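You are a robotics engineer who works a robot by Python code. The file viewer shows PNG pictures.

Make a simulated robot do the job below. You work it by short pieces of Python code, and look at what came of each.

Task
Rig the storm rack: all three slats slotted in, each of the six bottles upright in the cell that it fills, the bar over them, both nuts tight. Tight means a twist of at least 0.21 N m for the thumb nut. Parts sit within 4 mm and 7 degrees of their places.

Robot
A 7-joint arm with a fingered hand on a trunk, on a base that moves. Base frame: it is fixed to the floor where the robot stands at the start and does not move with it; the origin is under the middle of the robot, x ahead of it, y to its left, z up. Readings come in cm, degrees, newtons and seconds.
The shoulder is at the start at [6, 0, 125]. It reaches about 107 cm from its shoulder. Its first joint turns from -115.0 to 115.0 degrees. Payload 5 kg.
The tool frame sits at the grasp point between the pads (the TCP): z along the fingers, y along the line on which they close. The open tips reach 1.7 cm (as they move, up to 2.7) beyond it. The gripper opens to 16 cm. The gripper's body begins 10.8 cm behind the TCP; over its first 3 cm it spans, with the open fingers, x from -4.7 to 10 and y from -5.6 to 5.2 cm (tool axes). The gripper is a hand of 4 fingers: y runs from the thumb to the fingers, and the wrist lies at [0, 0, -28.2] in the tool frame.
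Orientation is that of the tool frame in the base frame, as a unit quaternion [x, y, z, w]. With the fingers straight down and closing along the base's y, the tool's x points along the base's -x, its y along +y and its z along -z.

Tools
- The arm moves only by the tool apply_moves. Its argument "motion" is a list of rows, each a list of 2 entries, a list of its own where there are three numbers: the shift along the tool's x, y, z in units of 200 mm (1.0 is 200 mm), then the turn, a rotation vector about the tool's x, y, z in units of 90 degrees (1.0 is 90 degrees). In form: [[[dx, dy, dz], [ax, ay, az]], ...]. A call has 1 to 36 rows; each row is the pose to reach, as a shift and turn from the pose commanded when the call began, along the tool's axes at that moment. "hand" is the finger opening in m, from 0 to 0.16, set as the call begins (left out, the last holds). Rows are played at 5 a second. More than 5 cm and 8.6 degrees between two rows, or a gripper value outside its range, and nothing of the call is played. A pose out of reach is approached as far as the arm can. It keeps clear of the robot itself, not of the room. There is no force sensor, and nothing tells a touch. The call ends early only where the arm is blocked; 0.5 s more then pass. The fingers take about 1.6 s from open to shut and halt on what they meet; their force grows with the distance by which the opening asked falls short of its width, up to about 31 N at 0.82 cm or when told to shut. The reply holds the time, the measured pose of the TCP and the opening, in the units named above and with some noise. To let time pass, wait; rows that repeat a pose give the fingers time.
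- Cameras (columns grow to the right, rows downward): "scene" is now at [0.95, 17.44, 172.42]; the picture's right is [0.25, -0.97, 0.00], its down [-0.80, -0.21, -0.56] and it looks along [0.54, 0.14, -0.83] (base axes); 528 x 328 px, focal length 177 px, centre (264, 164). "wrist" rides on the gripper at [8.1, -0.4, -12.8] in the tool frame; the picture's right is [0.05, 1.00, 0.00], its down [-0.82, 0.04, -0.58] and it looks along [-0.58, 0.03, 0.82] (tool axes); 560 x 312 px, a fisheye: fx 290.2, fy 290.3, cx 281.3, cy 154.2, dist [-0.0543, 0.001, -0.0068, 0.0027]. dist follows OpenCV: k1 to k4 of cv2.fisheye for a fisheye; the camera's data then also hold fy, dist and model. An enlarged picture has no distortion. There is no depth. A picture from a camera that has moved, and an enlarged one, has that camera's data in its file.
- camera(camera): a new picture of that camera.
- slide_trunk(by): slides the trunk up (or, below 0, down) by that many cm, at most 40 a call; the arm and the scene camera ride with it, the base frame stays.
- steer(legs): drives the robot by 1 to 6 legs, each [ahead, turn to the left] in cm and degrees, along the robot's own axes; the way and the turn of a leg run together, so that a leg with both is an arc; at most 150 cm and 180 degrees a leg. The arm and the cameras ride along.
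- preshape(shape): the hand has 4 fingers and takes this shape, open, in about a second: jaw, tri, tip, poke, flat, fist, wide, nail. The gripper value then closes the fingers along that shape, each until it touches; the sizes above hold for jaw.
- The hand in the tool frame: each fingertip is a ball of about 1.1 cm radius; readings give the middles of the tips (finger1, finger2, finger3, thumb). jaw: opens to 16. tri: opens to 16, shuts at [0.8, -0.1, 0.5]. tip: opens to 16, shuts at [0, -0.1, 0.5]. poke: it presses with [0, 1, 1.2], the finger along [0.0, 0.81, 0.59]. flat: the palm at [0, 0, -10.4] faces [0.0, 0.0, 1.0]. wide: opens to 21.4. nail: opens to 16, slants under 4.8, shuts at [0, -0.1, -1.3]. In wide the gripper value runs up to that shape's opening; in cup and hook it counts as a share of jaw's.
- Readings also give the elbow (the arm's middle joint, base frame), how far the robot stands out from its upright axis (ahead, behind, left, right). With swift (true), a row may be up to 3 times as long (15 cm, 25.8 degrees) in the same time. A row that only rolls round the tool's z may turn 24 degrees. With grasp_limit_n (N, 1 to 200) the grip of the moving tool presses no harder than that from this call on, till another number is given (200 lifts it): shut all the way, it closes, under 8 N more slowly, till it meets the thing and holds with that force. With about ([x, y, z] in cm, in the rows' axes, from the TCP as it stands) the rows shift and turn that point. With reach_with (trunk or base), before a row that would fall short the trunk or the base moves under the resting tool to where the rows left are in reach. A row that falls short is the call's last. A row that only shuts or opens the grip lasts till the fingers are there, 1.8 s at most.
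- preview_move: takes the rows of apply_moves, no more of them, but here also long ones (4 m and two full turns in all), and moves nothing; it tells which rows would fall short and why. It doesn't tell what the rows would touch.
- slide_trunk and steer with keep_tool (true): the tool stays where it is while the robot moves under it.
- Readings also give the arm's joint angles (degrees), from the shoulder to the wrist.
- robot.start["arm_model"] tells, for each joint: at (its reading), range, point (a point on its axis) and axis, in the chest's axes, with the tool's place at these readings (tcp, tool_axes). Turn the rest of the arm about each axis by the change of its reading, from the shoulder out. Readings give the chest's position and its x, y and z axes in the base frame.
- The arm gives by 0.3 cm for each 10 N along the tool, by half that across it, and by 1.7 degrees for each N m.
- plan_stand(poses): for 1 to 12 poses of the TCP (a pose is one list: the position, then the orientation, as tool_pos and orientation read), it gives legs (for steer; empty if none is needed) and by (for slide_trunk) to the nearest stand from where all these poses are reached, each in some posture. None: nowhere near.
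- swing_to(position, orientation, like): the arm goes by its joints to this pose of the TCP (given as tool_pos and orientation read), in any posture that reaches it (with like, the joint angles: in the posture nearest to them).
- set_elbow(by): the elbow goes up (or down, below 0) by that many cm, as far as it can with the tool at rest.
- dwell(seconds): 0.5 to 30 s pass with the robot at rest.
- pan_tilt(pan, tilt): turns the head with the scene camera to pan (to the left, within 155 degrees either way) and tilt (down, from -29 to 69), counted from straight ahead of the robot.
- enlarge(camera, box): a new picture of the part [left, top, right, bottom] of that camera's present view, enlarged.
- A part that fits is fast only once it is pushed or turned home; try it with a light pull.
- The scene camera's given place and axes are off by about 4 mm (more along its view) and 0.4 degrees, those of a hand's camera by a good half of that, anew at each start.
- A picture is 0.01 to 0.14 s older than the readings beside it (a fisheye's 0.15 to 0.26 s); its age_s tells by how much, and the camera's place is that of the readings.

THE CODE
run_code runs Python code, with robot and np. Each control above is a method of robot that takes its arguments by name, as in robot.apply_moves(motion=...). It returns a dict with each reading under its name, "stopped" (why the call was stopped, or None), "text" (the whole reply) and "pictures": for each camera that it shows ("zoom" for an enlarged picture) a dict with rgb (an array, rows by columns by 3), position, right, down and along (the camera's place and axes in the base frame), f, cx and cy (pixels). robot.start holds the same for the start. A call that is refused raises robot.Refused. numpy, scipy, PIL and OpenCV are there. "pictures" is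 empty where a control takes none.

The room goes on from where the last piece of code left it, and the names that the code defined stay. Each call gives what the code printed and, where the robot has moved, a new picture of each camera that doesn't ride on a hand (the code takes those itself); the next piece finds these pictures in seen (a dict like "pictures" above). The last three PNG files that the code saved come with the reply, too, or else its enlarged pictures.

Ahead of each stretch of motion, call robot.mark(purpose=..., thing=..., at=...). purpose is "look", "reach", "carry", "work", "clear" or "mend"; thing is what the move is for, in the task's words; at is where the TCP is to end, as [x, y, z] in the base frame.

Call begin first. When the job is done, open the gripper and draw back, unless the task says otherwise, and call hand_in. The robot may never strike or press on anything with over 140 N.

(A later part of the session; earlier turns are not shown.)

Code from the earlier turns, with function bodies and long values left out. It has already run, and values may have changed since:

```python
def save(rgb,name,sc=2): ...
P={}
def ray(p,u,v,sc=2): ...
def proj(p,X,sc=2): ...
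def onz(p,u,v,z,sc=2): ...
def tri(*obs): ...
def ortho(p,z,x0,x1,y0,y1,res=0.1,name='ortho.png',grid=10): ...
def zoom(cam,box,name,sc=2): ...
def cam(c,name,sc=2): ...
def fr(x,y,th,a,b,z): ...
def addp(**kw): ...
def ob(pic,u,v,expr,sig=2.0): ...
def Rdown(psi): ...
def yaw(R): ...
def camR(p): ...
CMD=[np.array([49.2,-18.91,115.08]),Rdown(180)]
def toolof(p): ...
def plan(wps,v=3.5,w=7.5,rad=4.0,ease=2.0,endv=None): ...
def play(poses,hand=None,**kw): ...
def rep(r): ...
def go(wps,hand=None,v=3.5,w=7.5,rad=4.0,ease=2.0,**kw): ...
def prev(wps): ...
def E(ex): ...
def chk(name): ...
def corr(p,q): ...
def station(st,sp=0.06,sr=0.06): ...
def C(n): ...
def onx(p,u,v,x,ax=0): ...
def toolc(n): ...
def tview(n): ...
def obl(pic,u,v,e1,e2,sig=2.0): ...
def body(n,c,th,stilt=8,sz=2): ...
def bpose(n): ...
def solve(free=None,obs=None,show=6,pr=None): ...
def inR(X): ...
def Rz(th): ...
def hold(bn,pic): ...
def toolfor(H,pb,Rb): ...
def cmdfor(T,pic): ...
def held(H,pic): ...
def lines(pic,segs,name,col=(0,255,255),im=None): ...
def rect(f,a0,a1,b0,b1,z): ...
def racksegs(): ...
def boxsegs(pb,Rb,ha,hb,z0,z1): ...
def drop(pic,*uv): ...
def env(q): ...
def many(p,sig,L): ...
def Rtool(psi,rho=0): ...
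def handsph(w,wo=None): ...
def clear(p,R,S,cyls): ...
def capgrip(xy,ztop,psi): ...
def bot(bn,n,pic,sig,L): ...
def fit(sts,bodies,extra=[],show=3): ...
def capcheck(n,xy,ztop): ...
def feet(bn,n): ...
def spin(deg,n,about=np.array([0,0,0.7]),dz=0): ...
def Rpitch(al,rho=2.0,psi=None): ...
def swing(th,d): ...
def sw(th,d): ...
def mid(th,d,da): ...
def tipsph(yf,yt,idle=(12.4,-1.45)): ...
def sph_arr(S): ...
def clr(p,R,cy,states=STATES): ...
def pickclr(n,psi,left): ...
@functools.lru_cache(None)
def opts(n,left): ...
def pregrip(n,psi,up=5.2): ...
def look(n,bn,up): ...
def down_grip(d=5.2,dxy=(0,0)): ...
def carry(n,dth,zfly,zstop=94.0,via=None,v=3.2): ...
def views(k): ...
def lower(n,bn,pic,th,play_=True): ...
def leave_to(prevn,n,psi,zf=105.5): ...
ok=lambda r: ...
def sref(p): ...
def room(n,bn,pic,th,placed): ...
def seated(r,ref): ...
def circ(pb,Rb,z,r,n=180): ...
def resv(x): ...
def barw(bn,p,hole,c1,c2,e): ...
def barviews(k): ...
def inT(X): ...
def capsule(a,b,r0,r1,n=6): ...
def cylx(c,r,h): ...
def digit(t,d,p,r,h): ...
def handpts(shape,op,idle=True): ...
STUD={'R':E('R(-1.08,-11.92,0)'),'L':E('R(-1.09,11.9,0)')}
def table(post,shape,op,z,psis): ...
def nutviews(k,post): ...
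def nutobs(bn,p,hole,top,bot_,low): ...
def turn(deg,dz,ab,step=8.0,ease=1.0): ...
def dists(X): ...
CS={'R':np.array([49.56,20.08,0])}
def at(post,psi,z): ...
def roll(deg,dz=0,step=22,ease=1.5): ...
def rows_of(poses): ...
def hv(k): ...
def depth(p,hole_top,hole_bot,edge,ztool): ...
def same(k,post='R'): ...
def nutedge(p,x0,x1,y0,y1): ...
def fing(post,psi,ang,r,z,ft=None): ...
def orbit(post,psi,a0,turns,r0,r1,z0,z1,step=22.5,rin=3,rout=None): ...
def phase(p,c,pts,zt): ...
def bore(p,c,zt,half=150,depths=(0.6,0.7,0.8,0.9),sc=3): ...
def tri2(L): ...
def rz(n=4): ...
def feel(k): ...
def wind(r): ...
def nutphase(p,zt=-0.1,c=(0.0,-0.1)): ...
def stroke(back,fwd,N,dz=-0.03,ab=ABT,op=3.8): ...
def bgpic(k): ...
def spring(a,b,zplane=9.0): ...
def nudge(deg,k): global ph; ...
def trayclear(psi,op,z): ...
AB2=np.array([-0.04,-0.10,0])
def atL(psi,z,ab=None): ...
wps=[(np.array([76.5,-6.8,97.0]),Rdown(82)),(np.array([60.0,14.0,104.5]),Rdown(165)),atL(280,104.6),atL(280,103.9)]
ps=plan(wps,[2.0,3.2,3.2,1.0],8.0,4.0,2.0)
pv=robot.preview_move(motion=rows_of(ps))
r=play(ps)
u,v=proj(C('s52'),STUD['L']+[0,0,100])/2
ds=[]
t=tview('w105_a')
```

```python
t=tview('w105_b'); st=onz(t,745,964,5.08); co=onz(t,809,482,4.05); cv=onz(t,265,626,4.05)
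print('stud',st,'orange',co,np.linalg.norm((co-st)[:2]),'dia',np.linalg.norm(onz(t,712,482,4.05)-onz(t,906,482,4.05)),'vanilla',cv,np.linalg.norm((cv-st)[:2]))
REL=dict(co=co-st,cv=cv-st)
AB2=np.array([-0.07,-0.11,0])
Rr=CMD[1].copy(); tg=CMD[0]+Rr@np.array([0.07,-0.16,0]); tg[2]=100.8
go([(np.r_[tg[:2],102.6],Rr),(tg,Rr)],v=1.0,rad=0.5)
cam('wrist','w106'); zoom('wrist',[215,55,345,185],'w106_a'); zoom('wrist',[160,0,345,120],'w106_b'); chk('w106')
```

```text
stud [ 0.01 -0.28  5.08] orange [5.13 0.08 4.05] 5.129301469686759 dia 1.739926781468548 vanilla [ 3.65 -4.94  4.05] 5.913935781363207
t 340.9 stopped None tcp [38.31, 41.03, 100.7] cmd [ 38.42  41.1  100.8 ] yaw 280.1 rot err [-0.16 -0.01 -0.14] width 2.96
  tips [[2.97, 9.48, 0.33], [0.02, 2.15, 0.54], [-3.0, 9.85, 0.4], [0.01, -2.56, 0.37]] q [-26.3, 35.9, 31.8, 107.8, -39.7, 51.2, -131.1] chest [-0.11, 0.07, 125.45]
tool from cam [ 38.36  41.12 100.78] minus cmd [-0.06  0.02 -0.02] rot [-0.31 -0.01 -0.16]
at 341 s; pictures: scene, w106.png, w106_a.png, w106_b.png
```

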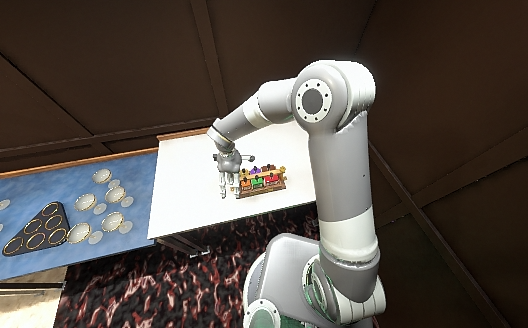

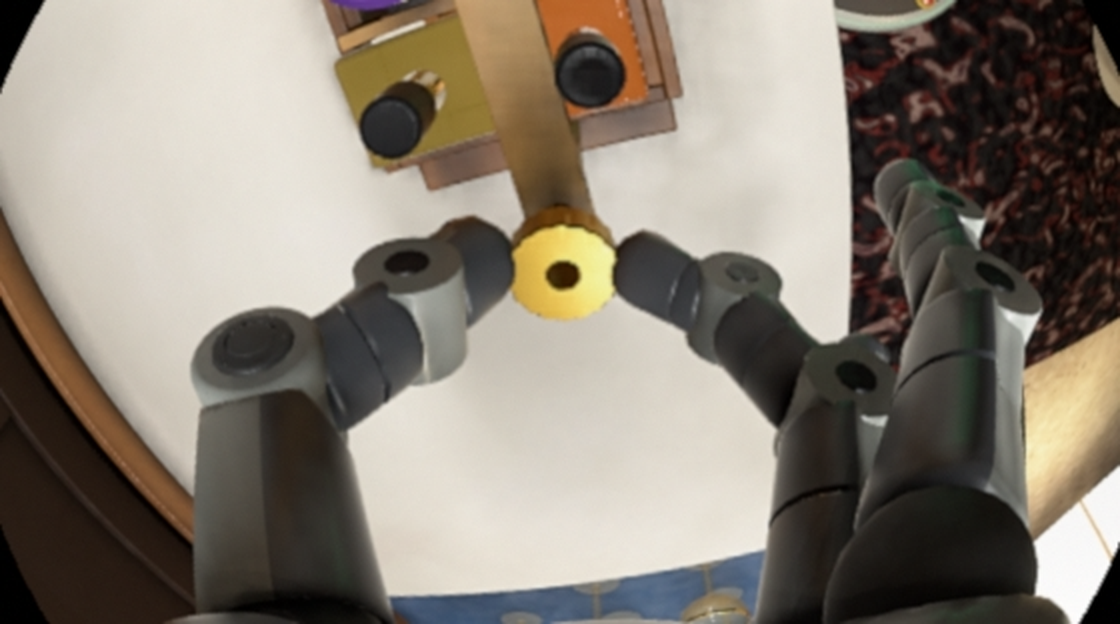

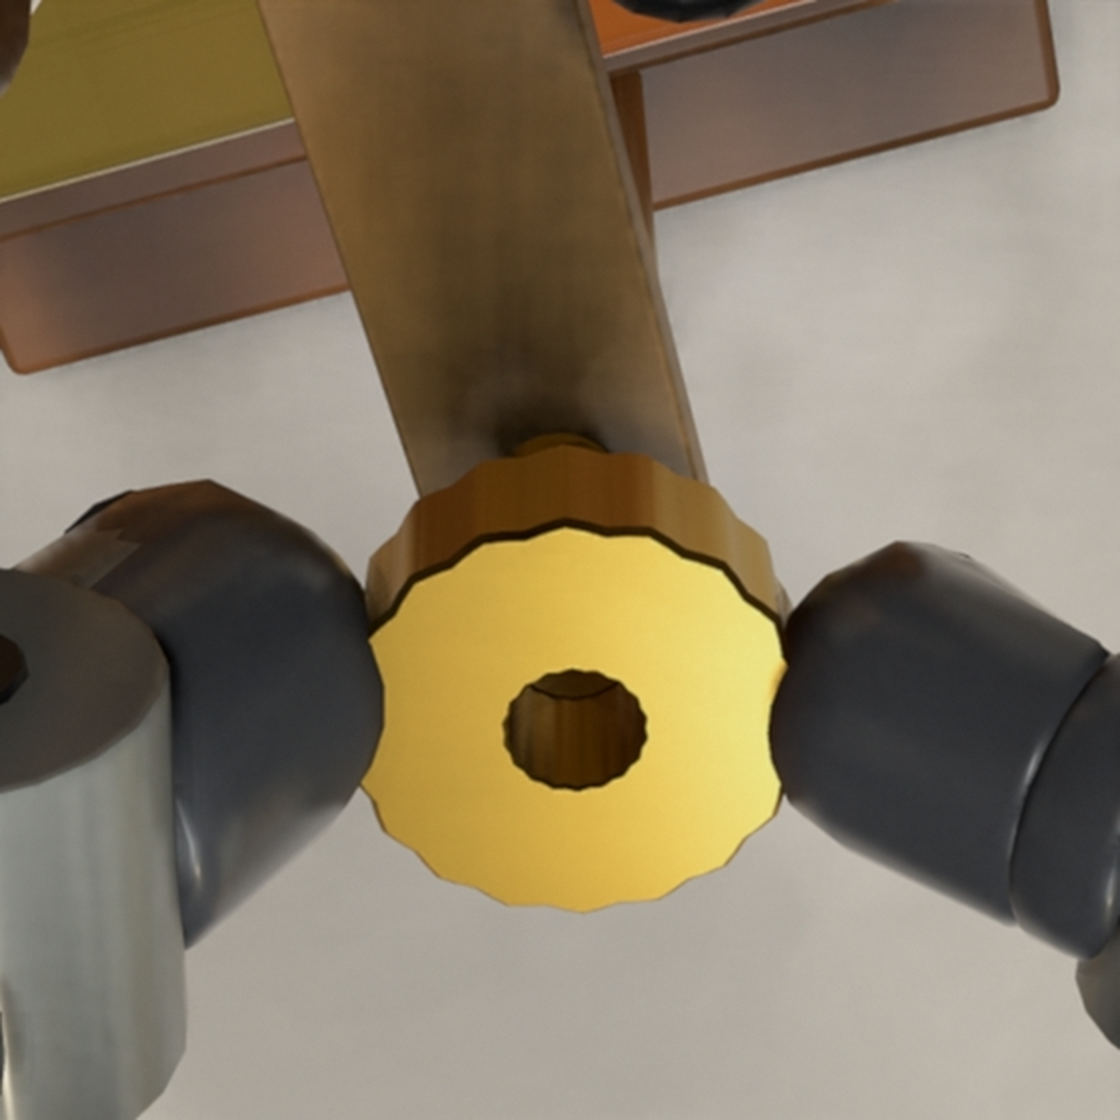

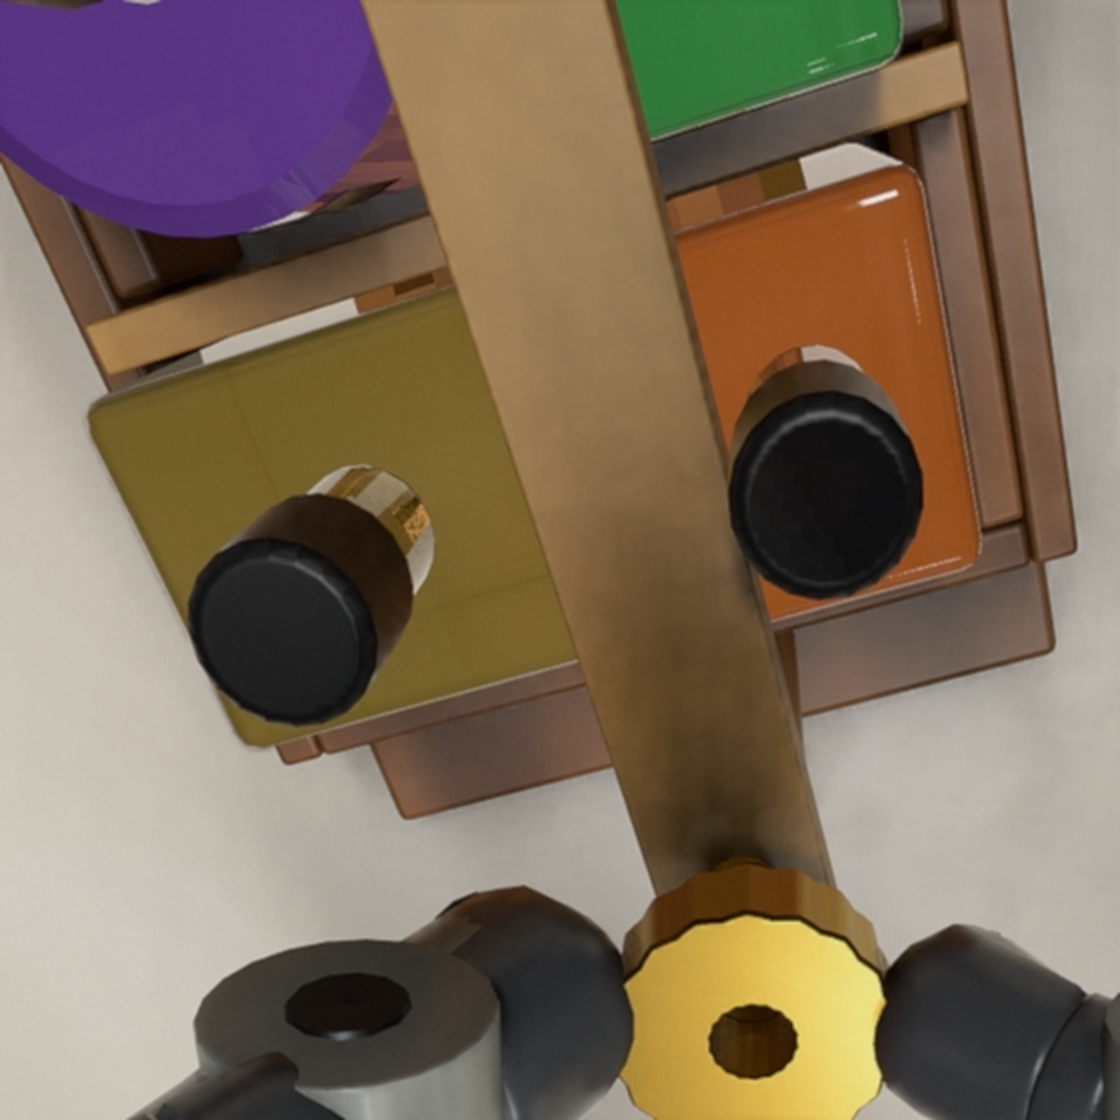

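```python
t=tview('w106_b')
for dz in (2.5,2.6,2.7,2.8,2.9,3.0):
    co2=onz(t,826,495,4.05-dz); cv2_=onz(t,282,632,4.05-dz)
    print(dz,'sep',np.linalg.norm(co2-cv2_).round(3),'vs',np.linalg.norm(REL['co']-REL['cv']).round(3),'stud',(co2-REL['co']).round(2),(cv2_-REL['cv']).round(2))
```

```text
2.5 sep 5.386 vs 5.235 stud [-0.15 -0.04  2.58] [-0.17 -0.19  2.58]
2.6 sep 5.348 vs 5.235 stud [-0.13 -0.04  2.48] [-0.14 -0.16  2.48]
2.7 sep 5.311 vs 5.235 stud [-0.11 -0.05  2.38] [-0.11 -0.13  2.38]
2.8 sep 5.273 vs 5.235 stud [-0.09 -0.06  2.28] [-0.07 -0.1   2.28]
2.9 sep 5.235 vs 5.235 stud [-0.07 -0.06  2.18] [-0.04 -0.07  2.18]
3.0 sep 5.198 vs 5.235 stud [-0.05 -0.07  2.08] [-0.01 -0.04  2.08]
at 341 s; pictures: none, as the robot has not moved
```

```python
tg=CMD[0]+Rr@np.array([0.0,0.03,0]); tg[2]=99.68
go([(tg,Rr)],v=0.35,rad=0.1)
cam('wrist','w107'); zoom('wrist',[215,55,345,185],'w107_a'); zoom('wrist',[160,0,345,120],'w107_b'); chk('w107')
```

```text
t 342.3 stopped None tcp [38.38, 40.92, 99.63] cmd [38.39 41.1  99.68] yaw 280.1 rot err [-0.16 -0.01 -0.14] width 2.58
  tips [[2.97, 9.48, 0.33], [0.04, 2.15, 0.49], [-3.0, 9.85, 0.4], [-0.02, -2.46, 0.42]] q [-26.8, 37.0, 31.1, 107.8, -40.2, 49.9, -130.1] chest [-0.13, 0.03, 125.46]
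tool from cam [38.47 41.1  99.77] minus cmd [ 0.09 -0.    0.09] rot [-0.18 -0.14 -0.16]
at 342 s; pictures: scene, w107.png, w107_a.png, w107_b.png
```

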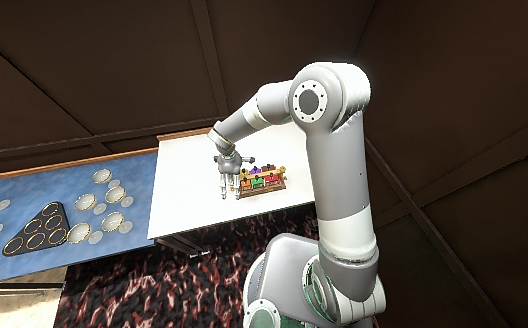

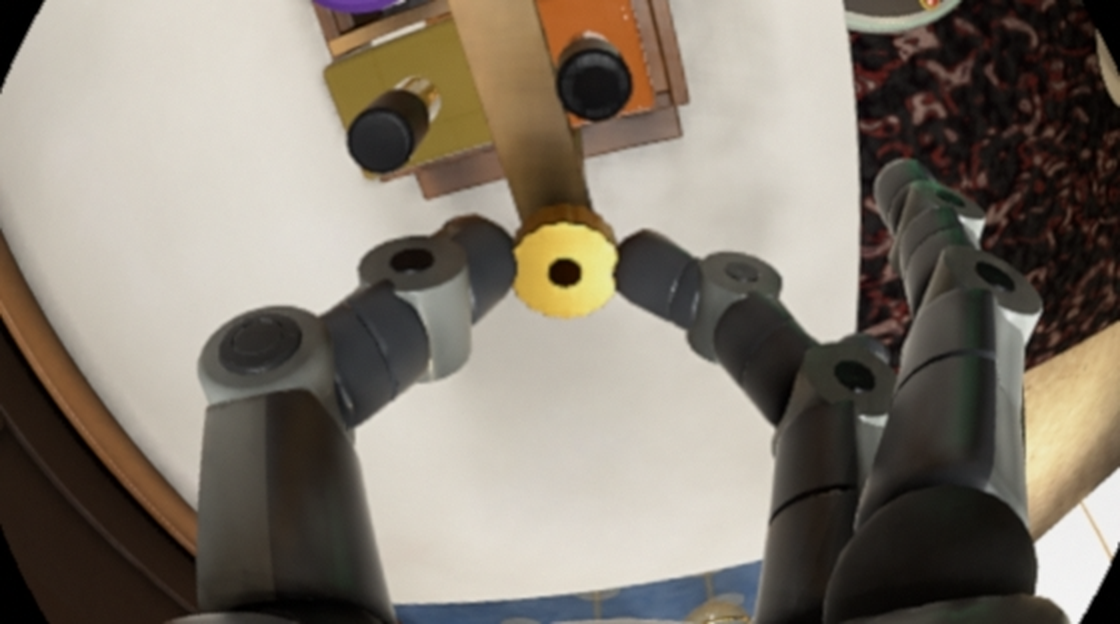

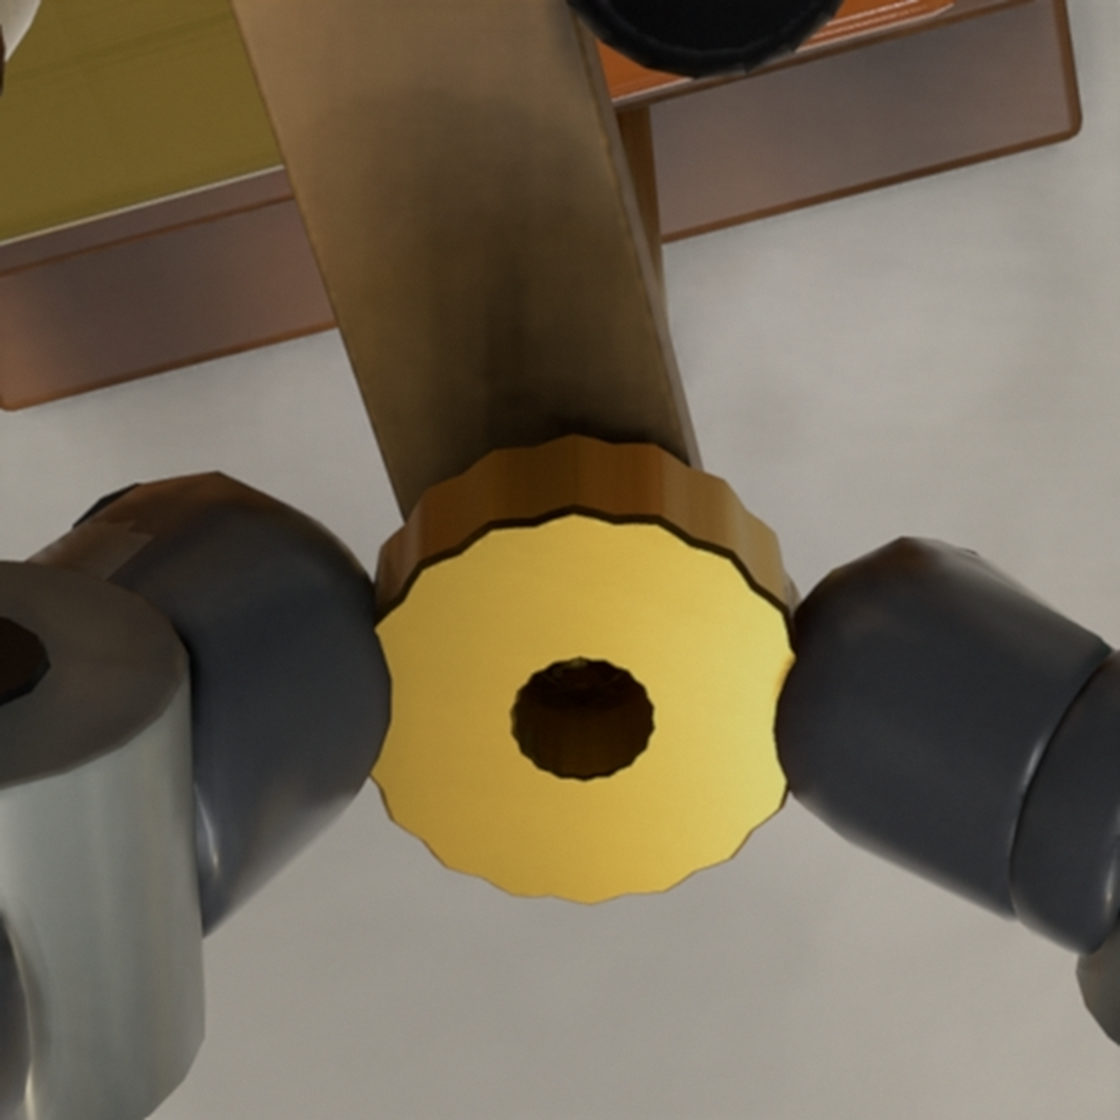

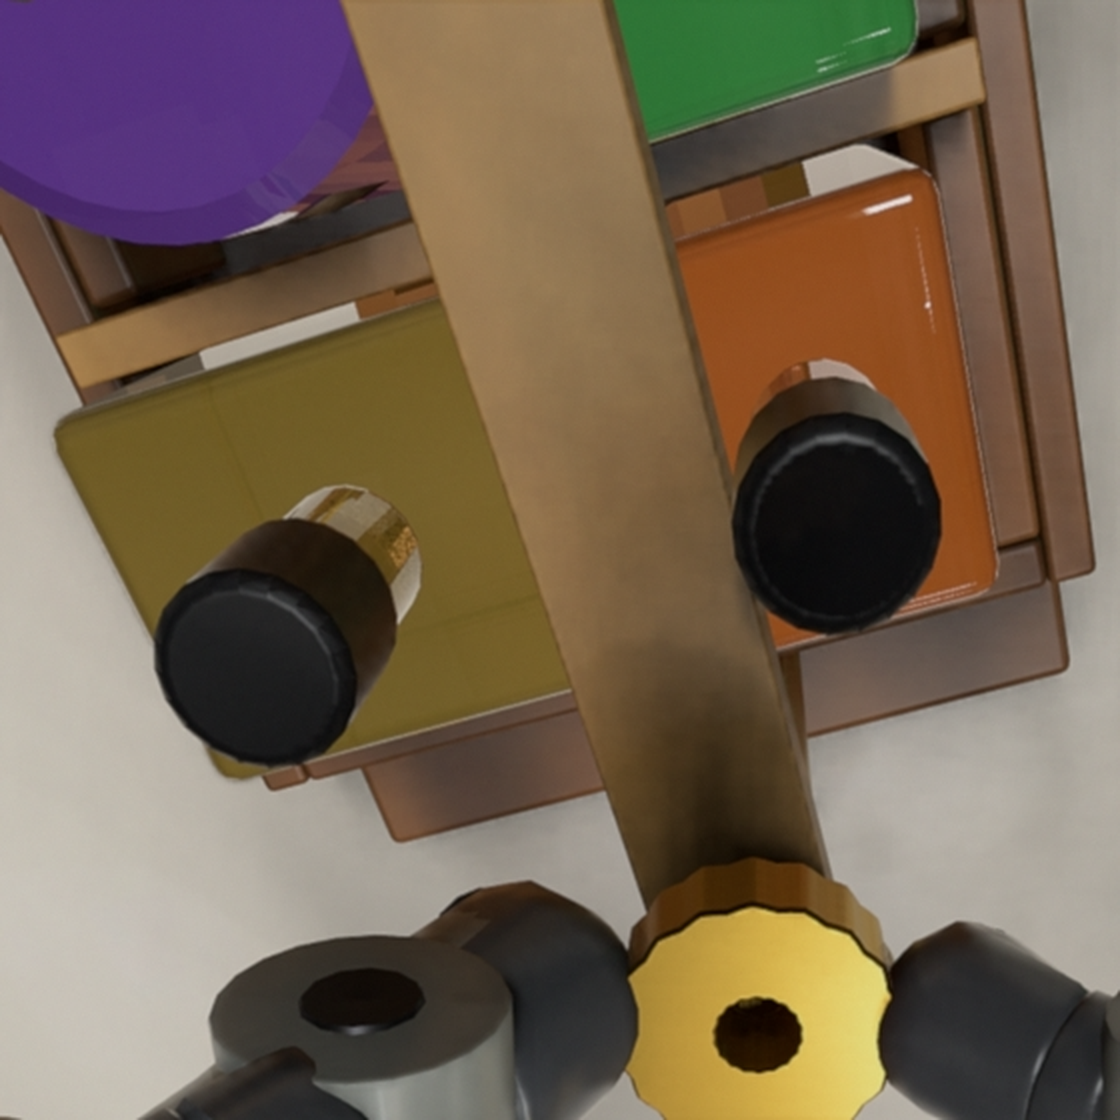

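```python
t=tview('w107_b')
for dz in (3.8,3.9,4.0,4.1):
    co2=onz(t,837,523,4.05-dz); cv2_=onz(t,256,667,4.05-dz)
    print(dz,'sep',np.linalg.norm(co2-cv2_).round(3),'vs',np.linalg.norm(REL['co']-REL['cv']).round(3),'stud',(co2-REL['co']).round(2),(cv2_-REL['cv']).round(2))
for n,pts in (('w106_a',[(567,520),(582,911),(575,730),(565,446)]),('w107_a',[(575,506),(591,904),(582,719),(576,435)])):
    t=tview(n)
    for zt in (0.1,0.2,0.3):
        T_,B_,H_=[onz(t,u,v,zt) for u,v in pts[:3]]
        print(n,zt,'dia',np.linalg.norm(T_-B_).round(3),'c',((T_+B_)/2).round(2),H_.round(2),'side bottom',onx(t,*pts[3],T_[0]).round(2))
zoom('wrist',[262,117,302,157],'w107_h')
a=P['w107_h']['rgb'].astype(float); save((255*(a/255)**0.45).astype(np.uint8),'w107_hg.png',2)
```

```text
3.8 sep 5.295 vs 5.235 stud [-0.1  -0.    1.28] [-0.09 -0.07  1.28]
3.9 sep 5.255 vs 5.235 stud [-0.08 -0.01  1.18] [-0.05 -0.04  1.18]
4.0 sep 5.214 vs 5.235 stud [-0.06 -0.01  1.08] [-0.02 -0.    1.08]
4.1 sep 5.173 vs 5.235 stud [-0.03 -0.02  0.98] [0.01 0.03 0.98]
w106_a 0.1 dia 2.958 c [-0.05 -0.11  0.1 ] [-0.07 -0.11  0.1 ] side bottom [ 1.43 -0.25  1.15]
w106_a 0.2 dia 2.981 c [-0.11 -0.1   0.2 ] [-0.14 -0.1   0.2 ] side bottom [ 1.38 -0.24  1.26]
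w106_a 0.3 dia 3.004 c [-0.17 -0.1   0.3 ] [-0.2 -0.1  0.3] side bottom [ 1.33 -0.24  1.37]
w107_a 0.1 dia 2.994 c [ 0.03 -0.06  0.1 ] [ 0.01 -0.06  0.1 ] side bottom [ 1.52 -0.18  1.12]
w107_a 0.2 dia 3.017 c [-0.03 -0.05  0.2 ] [-0.05 -0.06  0.2 ] side bottom [ 1.47 -0.18  1.22]
w107_a 0.3 dia 3.04 c [-0.09 -0.05  0.3 ] [-0.11 -0.06  0.3 ] side bottom [ 1.42 -0.17  1.33]
at 342 s; pictures: w107_h.png, w107_hg.png
```

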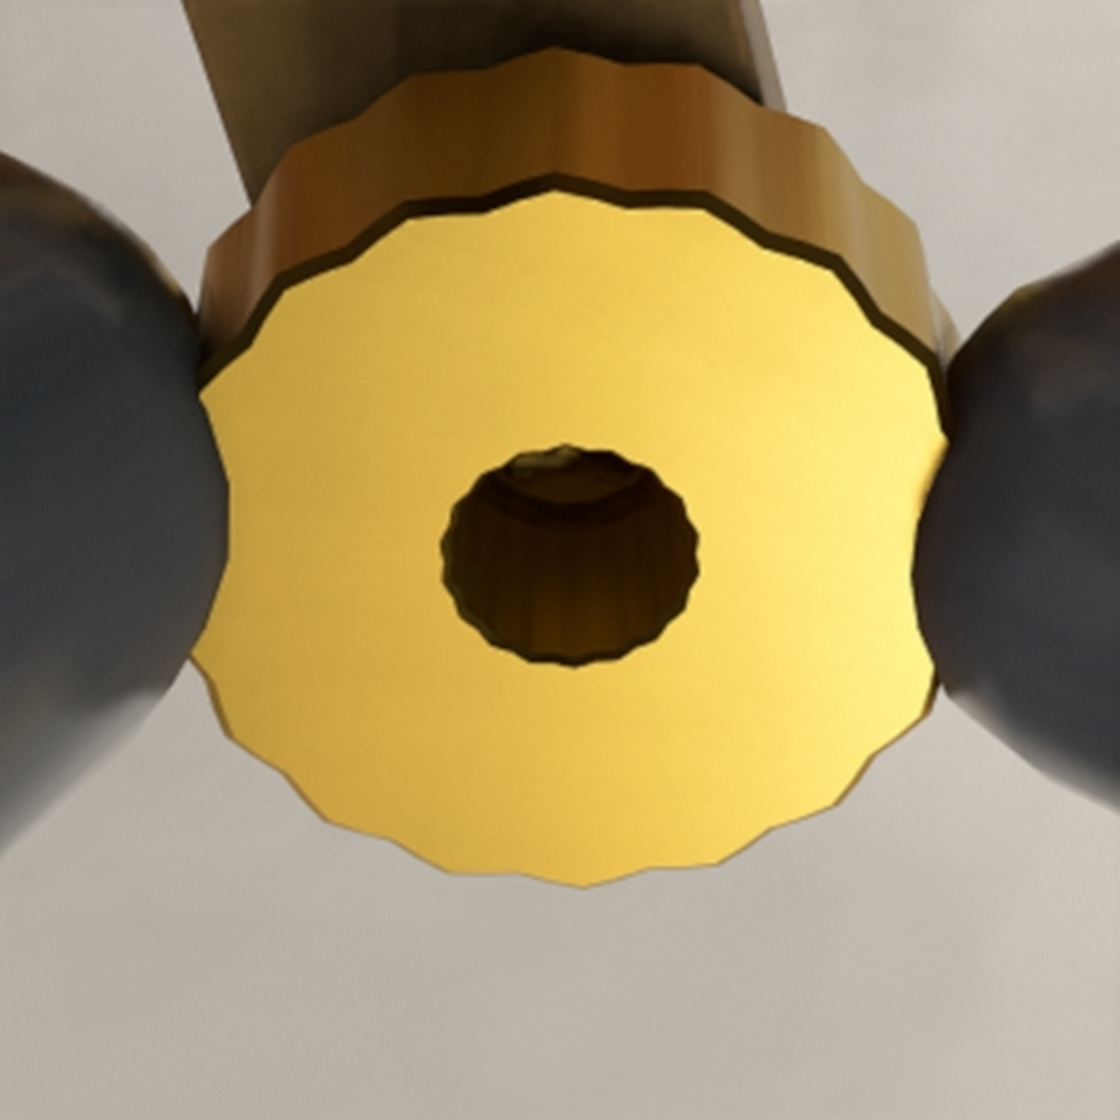

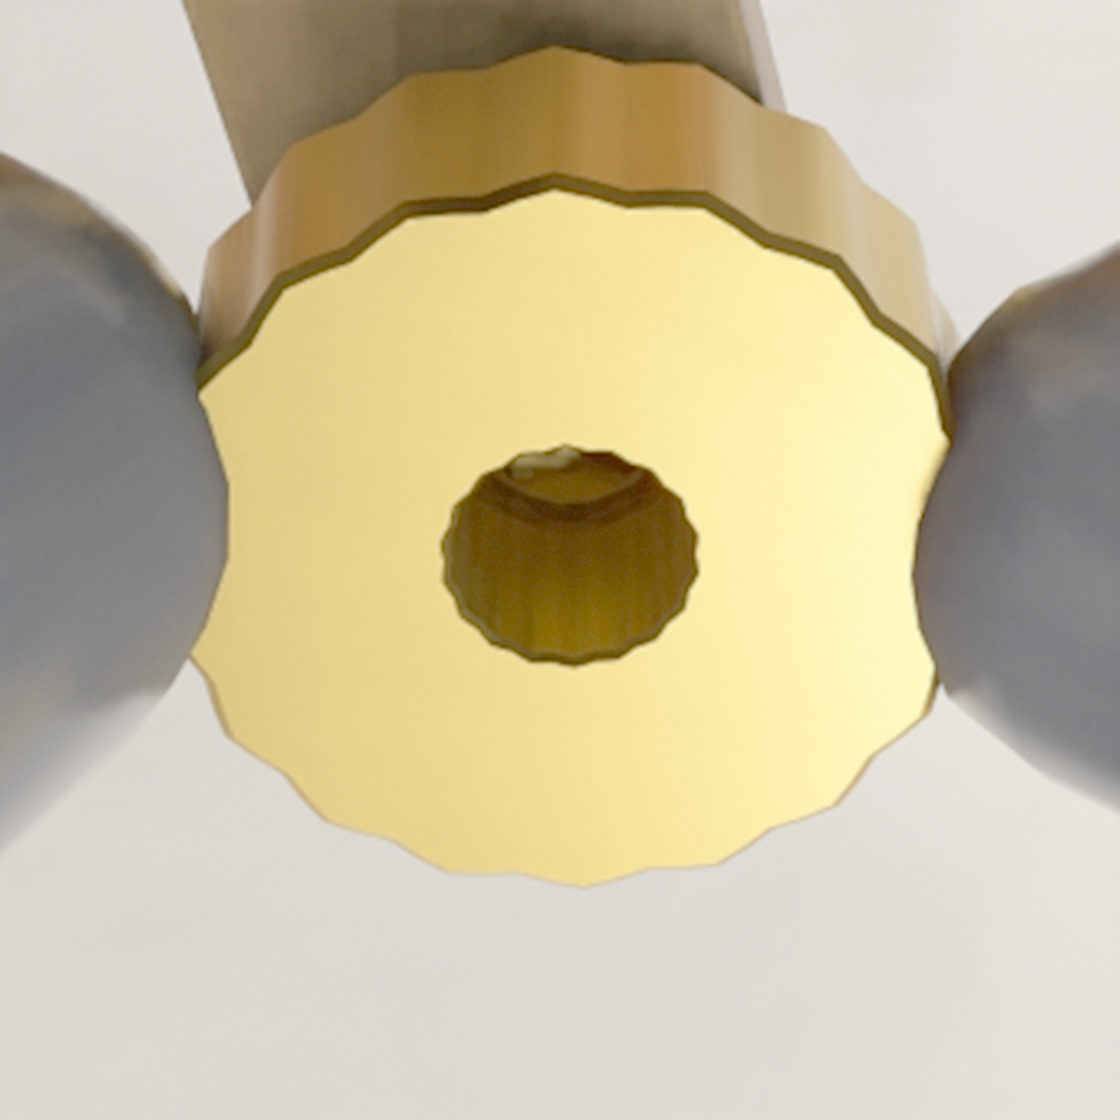

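```python
ABL=np.array([-0.03,-0.05,0])
robot.mark(purpose='work',thing='left thumb nut',at=[38.4,41.1,99.5])
r=play(turn(-76,-0.14,ABL,9,2.0)); print(wind(r))
cam('wrist','w108'); zoom('wrist',[110,60,320,200],'w108_b'); zoom('wrist',[215,75,345,205],'w108_a'); chk('w108')
```

```text
t 344.8 stopped None tcp [38.3, 41.28, 99.46] cmd [38.38 41.17 99.54] yaw 204.2 rot err [-0.06 -0.25 -0.24] width 2.62
  tips [[2.97, 9.48, 0.33], [0.04, 2.15, 0.49], [-3.0, 9.85, 0.4], [-0.02, -2.46, 0.42]] q [-39.1, 34.0, 15.7, 107.9, -25.7, 46.2, -63.4] chest [-0.1, 0.09, 125.45]
(np.float64(0.23752027381463794), np.float64(0.1389886240539984))
tool from cam [38.29 41.19 99.65] minus cmd [-0.09  0.02  0.11] rot [-0.12 -0.17 -0.18]
at 345 s; pictures: scene, w108.png, w108_b.png, w108_a.png
```

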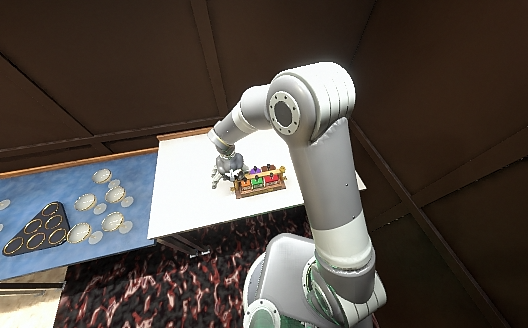

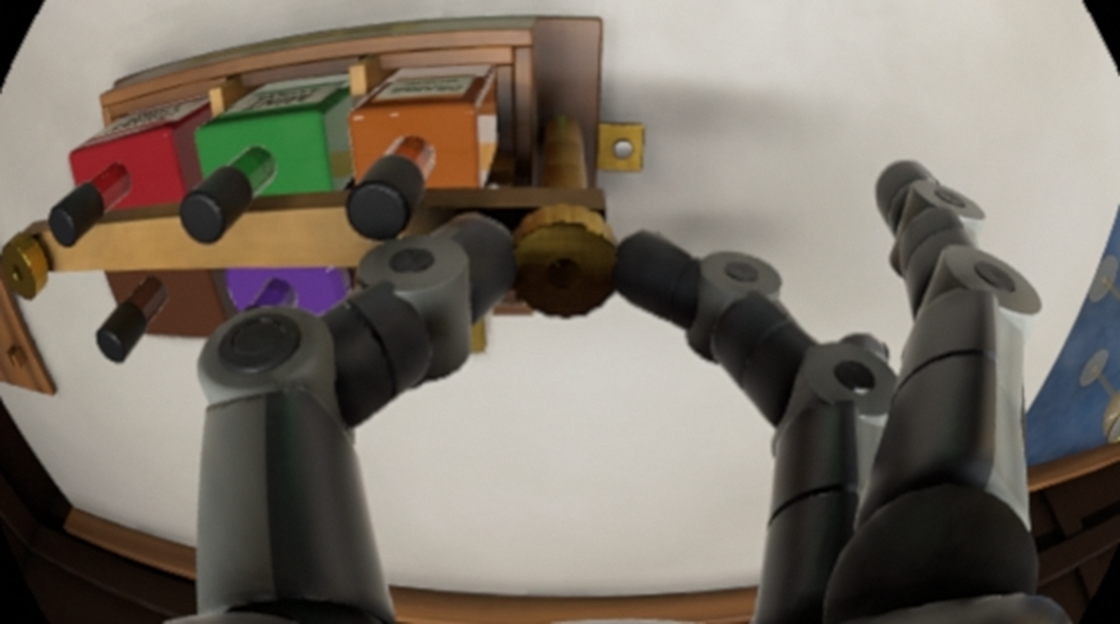

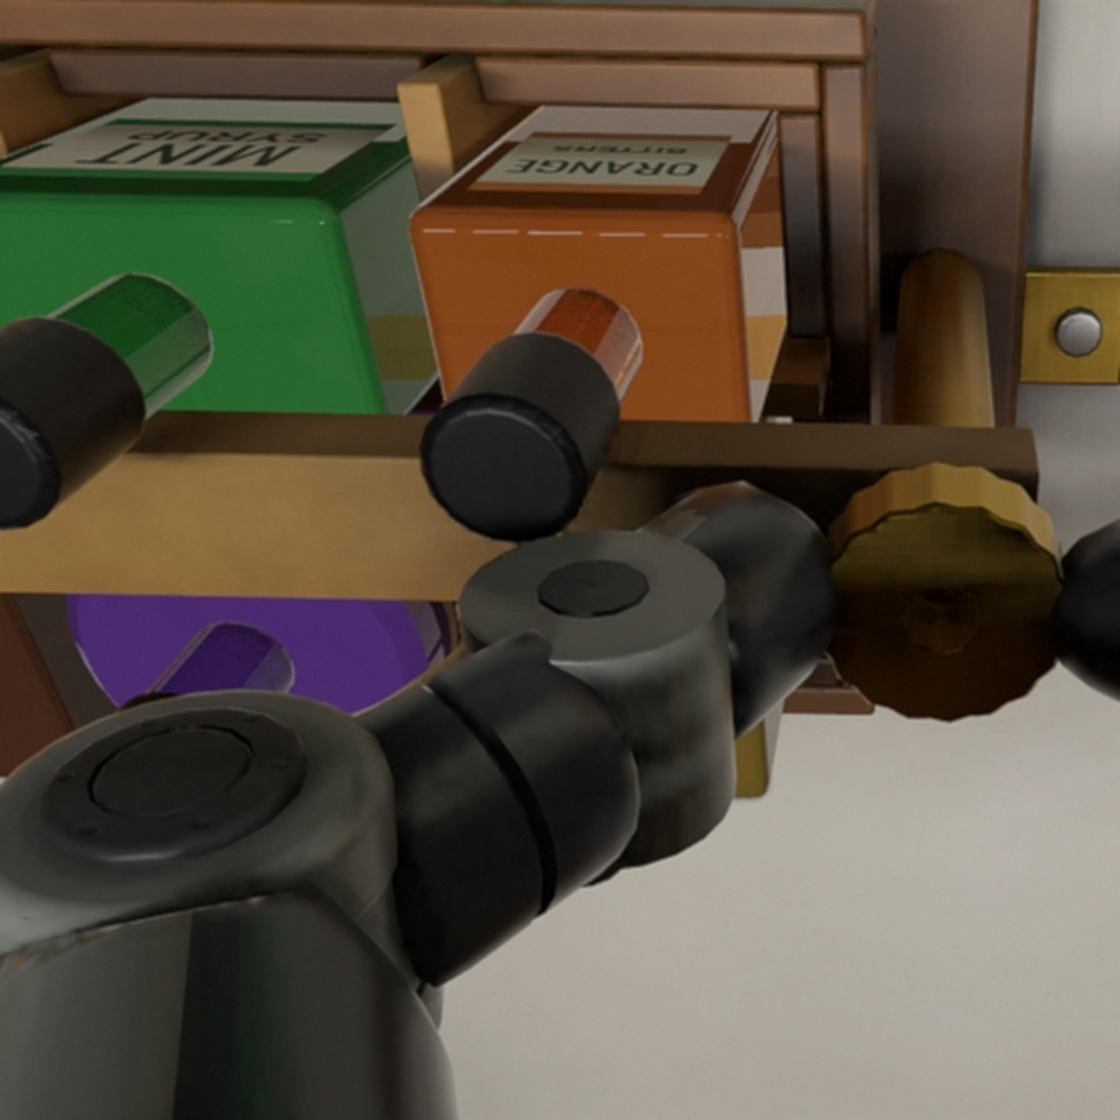

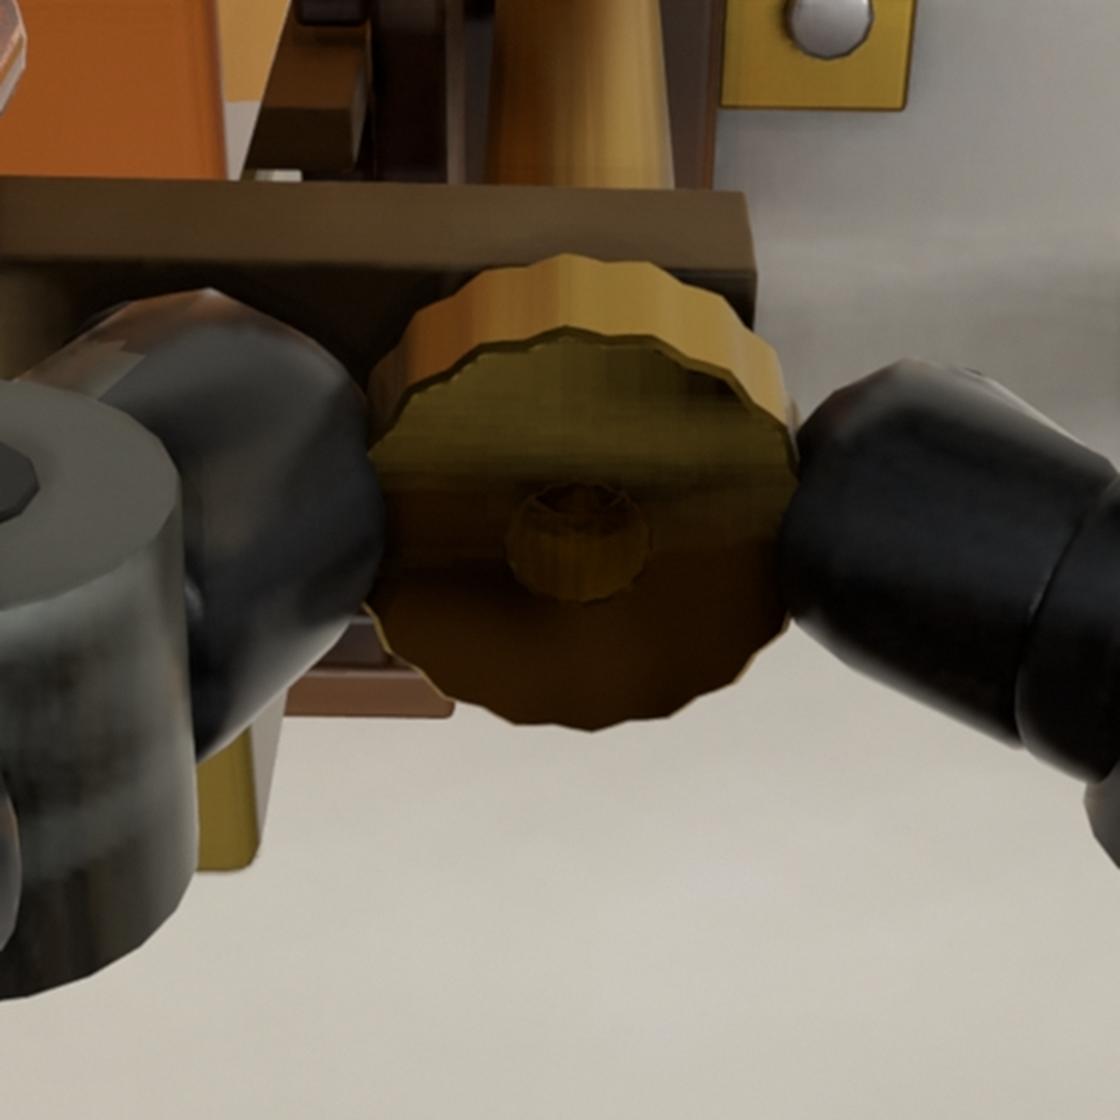

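```python
t=tview('w108_b')
for x in (1.2,1.5,1.8):
    print(x,[onx(t,u,v,x).round(2) for u,v in[(592,588),(460,607),(490,562),(530,542),(590,531),(640,533),(724,590)]])
for x in (0,0.5,0.9):
    print(x,[onx(t,u,v,x).round(2) for u,v in[(640,530),(675,502),(700,487),(735,481),(455,652),(400,690),(360,715)]])
for zt in(-0.2,0,0.2):
    c=onz(t,503,467,zt); print(zt,'cap',c.round(2),'dia',np.linalg.norm(onz(t,422,455,zt)-onz(t,586,480,zt)).round(2),'r from nut',np.linalg.norm((c-ABL)[:2]).round(2))
print(nutphase('w108_a',0.2),nutphase('w107_a',0.2))
```

```text
1.2 [array([ 1.2 , -3.66, -1.53]), array([ 1.2 , -4.84, -1.99]), array([ 1.2, -4.8, -1.1]), array([ 1.2 , -4.51, -0.64]), array([ 1.2 , -3.95, -0.34]), array([ 1.2 , -3.41, -0.33]), array([ 1.2 , -2.36, -1.46])]
1.5 [array([ 1.5 , -3.52, -2.03]), array([ 1.5 , -4.64, -2.47]), array([ 1.5 , -4.61, -1.62]), array([ 1.5 , -4.33, -1.18]), array([ 1.5 , -3.79, -0.89]), array([ 1.5 , -3.28, -0.89]), array([ 1.5 , -2.27, -1.96])]
1.8 [array([ 1.8 , -3.38, -2.53]), array([ 1.8 , -4.45, -2.96]), array([ 1.8 , -4.41, -2.14]), array([ 1.8 , -4.15, -1.72]), array([ 1.8 , -3.64, -1.45]), array([ 1.8 , -3.15, -1.44]), array([ 1.8 , -2.19, -2.47])]
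0 [array([ 0.  , -3.95,  1.97]), array([ 0.  , -3.65,  2.8 ]), array([ 0.  , -3.39,  3.28]), array([ 0.  , -2.95,  3.51]), array([-0.  , -5.39, -0.99]), array([-0.  , -5.73, -1.74]), array([-0.  , -5.97, -2.2 ])]
0.5 [array([ 0.5 , -3.73,  1.04]), array([ 0.5 , -3.45,  1.81]), array([ 0.5 , -3.21,  2.26]), array([ 0.5 , -2.79,  2.48]), array([ 0.5 , -5.08, -1.74]), array([ 0.5 , -5.39, -2.44]), array([ 0.5 , -5.62, -2.87])]
0.9 [array([ 0.9 , -3.56,  0.3 ]), array([ 0.9 , -3.29,  1.03]), array([ 0.9 , -3.06,  1.45]), array([ 0.9 , -2.67,  1.66]), array([ 0.9 , -4.83, -2.33]), array([ 0.9 , -5.13, -3.  ]), array([ 0.9 , -5.34, -3.4 ])]
-0.2 cap [ 1.84 -4.82 -0.2 ] dia 1.7 r from nut 5.13
0 cap [ 1.75 -4.89  0.  ] dia 1.73 r from nut 5.16
0.2 cap [ 1.65 -4.96  0.2 ] dia 1.76 r from nut 5.19
(14.0, array([-0.03, -0.08]), 0.024) (14.6, array([-0.02, -0.08]), 0.023)
at 345 s; pictures: none, as the robot has not moved
```

```python
r=play(turn(-124,-0.02,ABL,11,2.0)); print(wind(r))
cam('wrist','w109'); zoom('wrist',[215,75,345,205],'w109_a'); chk('w109'); print(nutphase('w109_a',0.2))
u,v=proj(C('s52'),STUD['L']+[0,0,98])/2; zoom('scene',[u-14,v-13,u+26,v+13],'s109_L')
```

```text
t 347.8 stopped None tcp [38.48, 41.23, 99.63] cmd [38.49 41.16 99.52] yaw 80.3 rot err [-0.29  0.35 -0.34] width 2.61
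  tips [[2.97, 9.48, 0.33], [0.04, 2.15, 0.49], [-3.0, 9.85, 0.4], [-0.02, -2.46, 0.42]] q [-63.5, 33.9, -14.5, 107.9, 0.8, 46.0, 39.2] chest [-0.02, -0.02, 125.43]
(np.float64(0.3448450004080405), np.float64(0.07359142809509989))
tool from cam [38.44 41.35 99.63] minus cmd [-0.05  0.19  0.11] rot [-0.05  0.28 -0.4 ]
(13.6, array([-0.06, -0.08]), 0.021)
at 348 s; pictures: scene, w109.png, w109_a.png, s109_L.png
```

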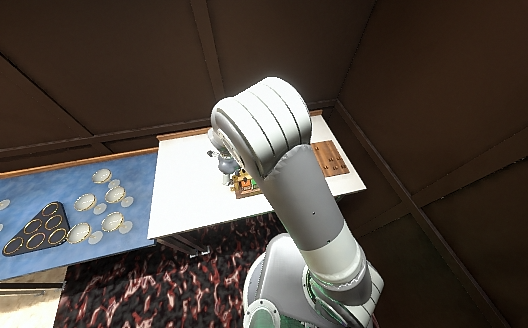

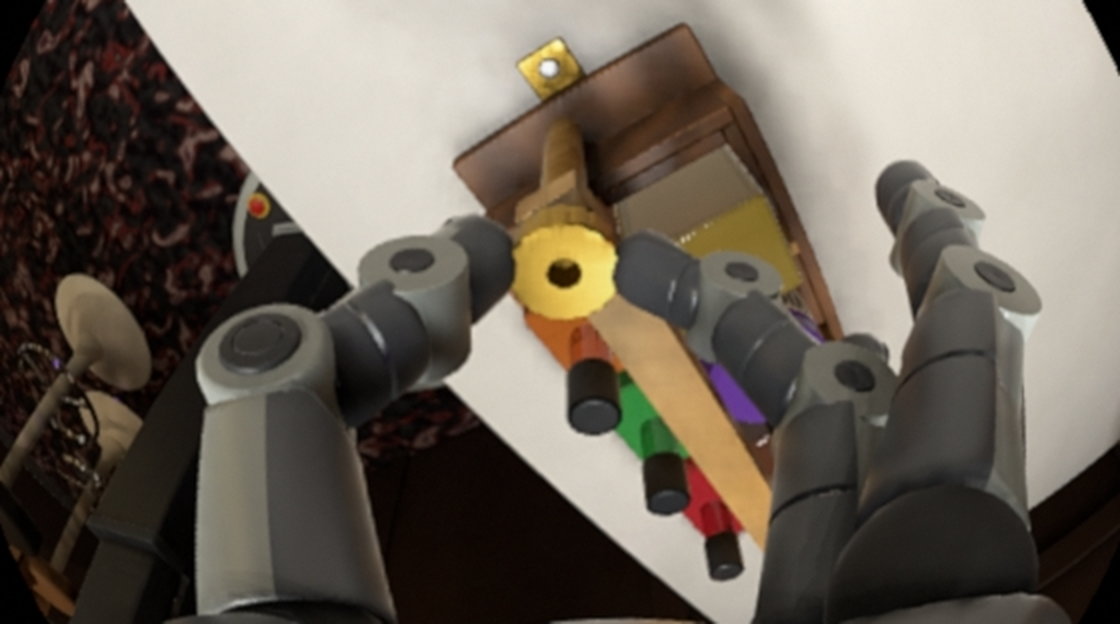

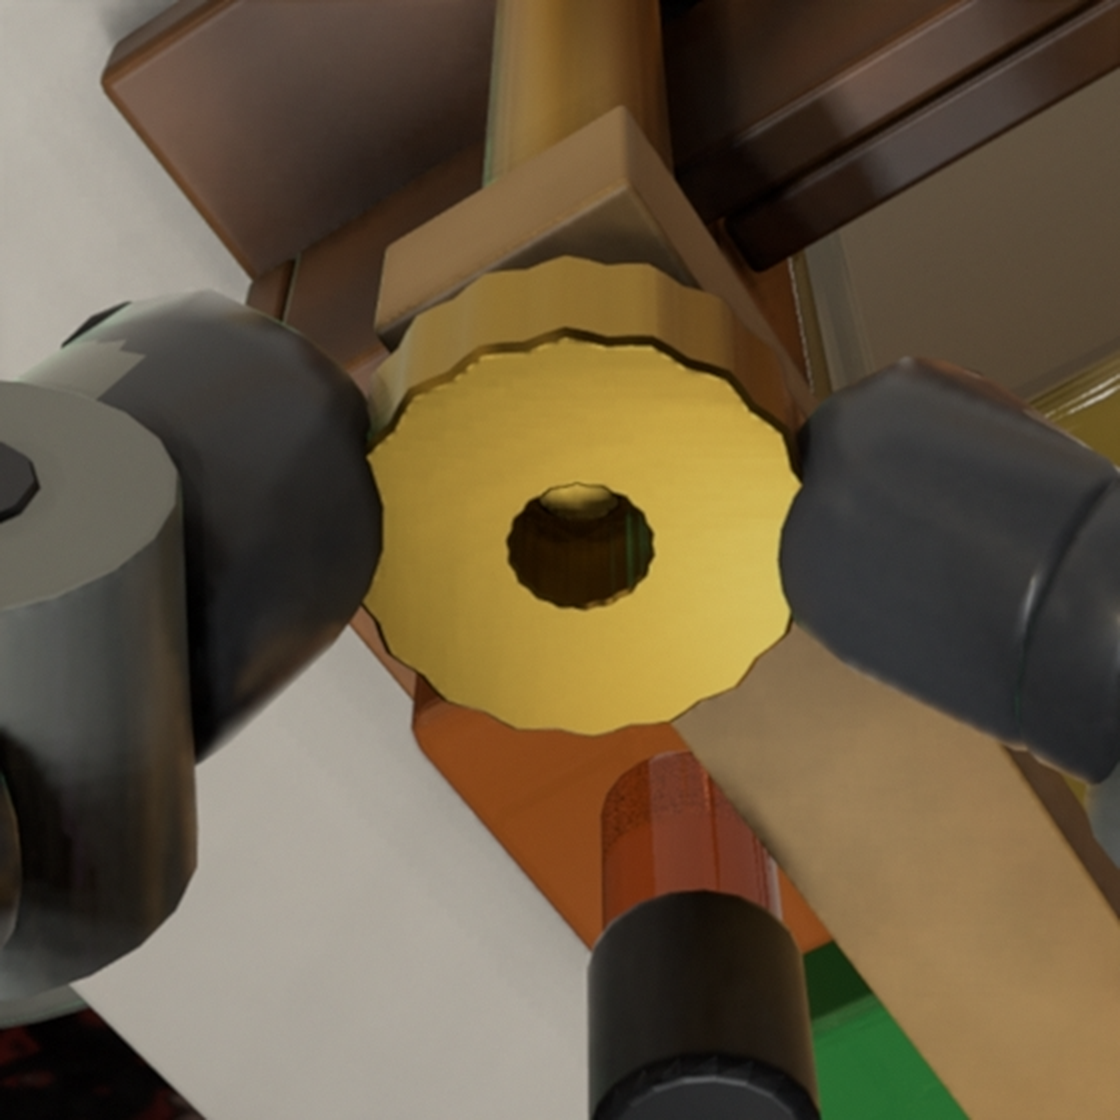

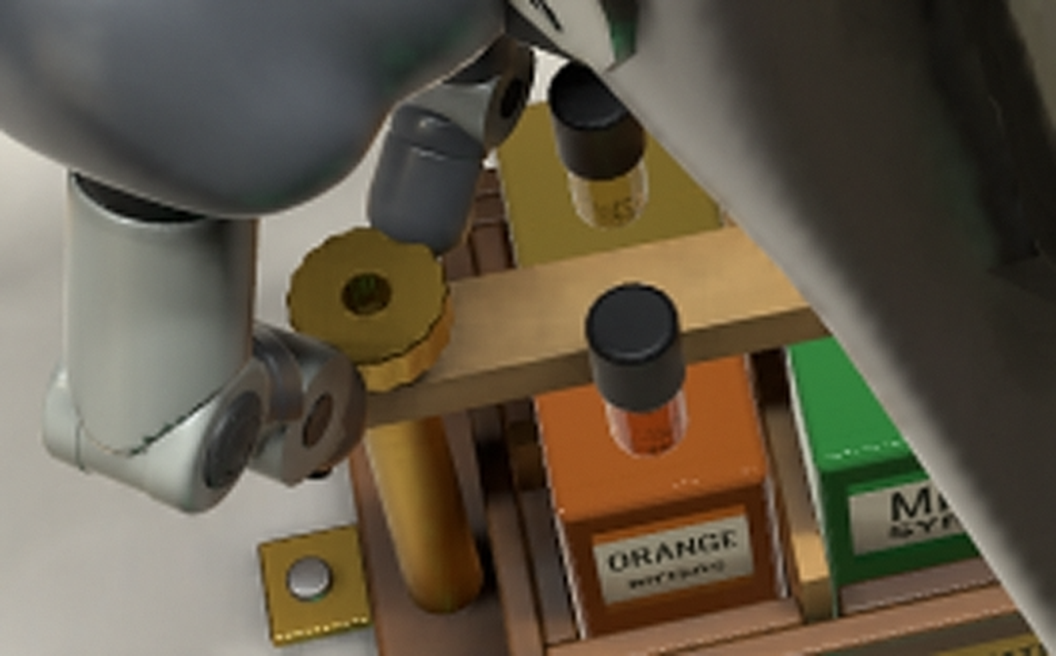

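```python
print(depth('w109_a',(581,484),(581,609),(578,518),0.17))
CS['L']=(CMD[0]+CMD[1]@ABL)*[1,1,0]; print(CS['L'])
def back(psi,z,lift=2.4,op=3.7,hold=2):
    p0=CMD[0].copy(); d=(psi-yaw(CMD[1]))%360; ps=turn(d,z-p0[2],ABL,20,2.0); out=[]
    for p,Rr in ps:
        f=((yaw(Rr)-yaw(CMD[1]))%360)/d; f=min(f,1.0); out.append((p+[0,0,lift*max(np.sin(np.pi*f),0)**0.8],Rr))
    out[-1]=ps[-1]
    return play([(p0,CMD[1].copy())]*hold+out,hand=op)
r=back(280,99.58)
cam('wrist','w110'); zoom('wrist',[215,75,345,205],'w110_a'); zoom('wrist',[160,0,345,120],'w110_b'); chk('w110'); print(nutphase('w110_a',0.2))
```

```text
(array([-0.07, -0.07,  0.17]), np.float64(0.8645599076795153))
[38.43 41.14  0.  ]
Traceback (most recent call last):
  File "code176", line 9, in <module>
    r=back(280,99.58)
  File "code176", line 8, in back
    return play([(p0,CMD[1].copy())]*hold+out,hand=op)
  File "code8", line 46, in play
    r=robot.apply_moves(motion=rows_of(poses),**kw)
Refused: row 4 steps farther than a row can; nothing moved
at 348 s; pictures: scene
```

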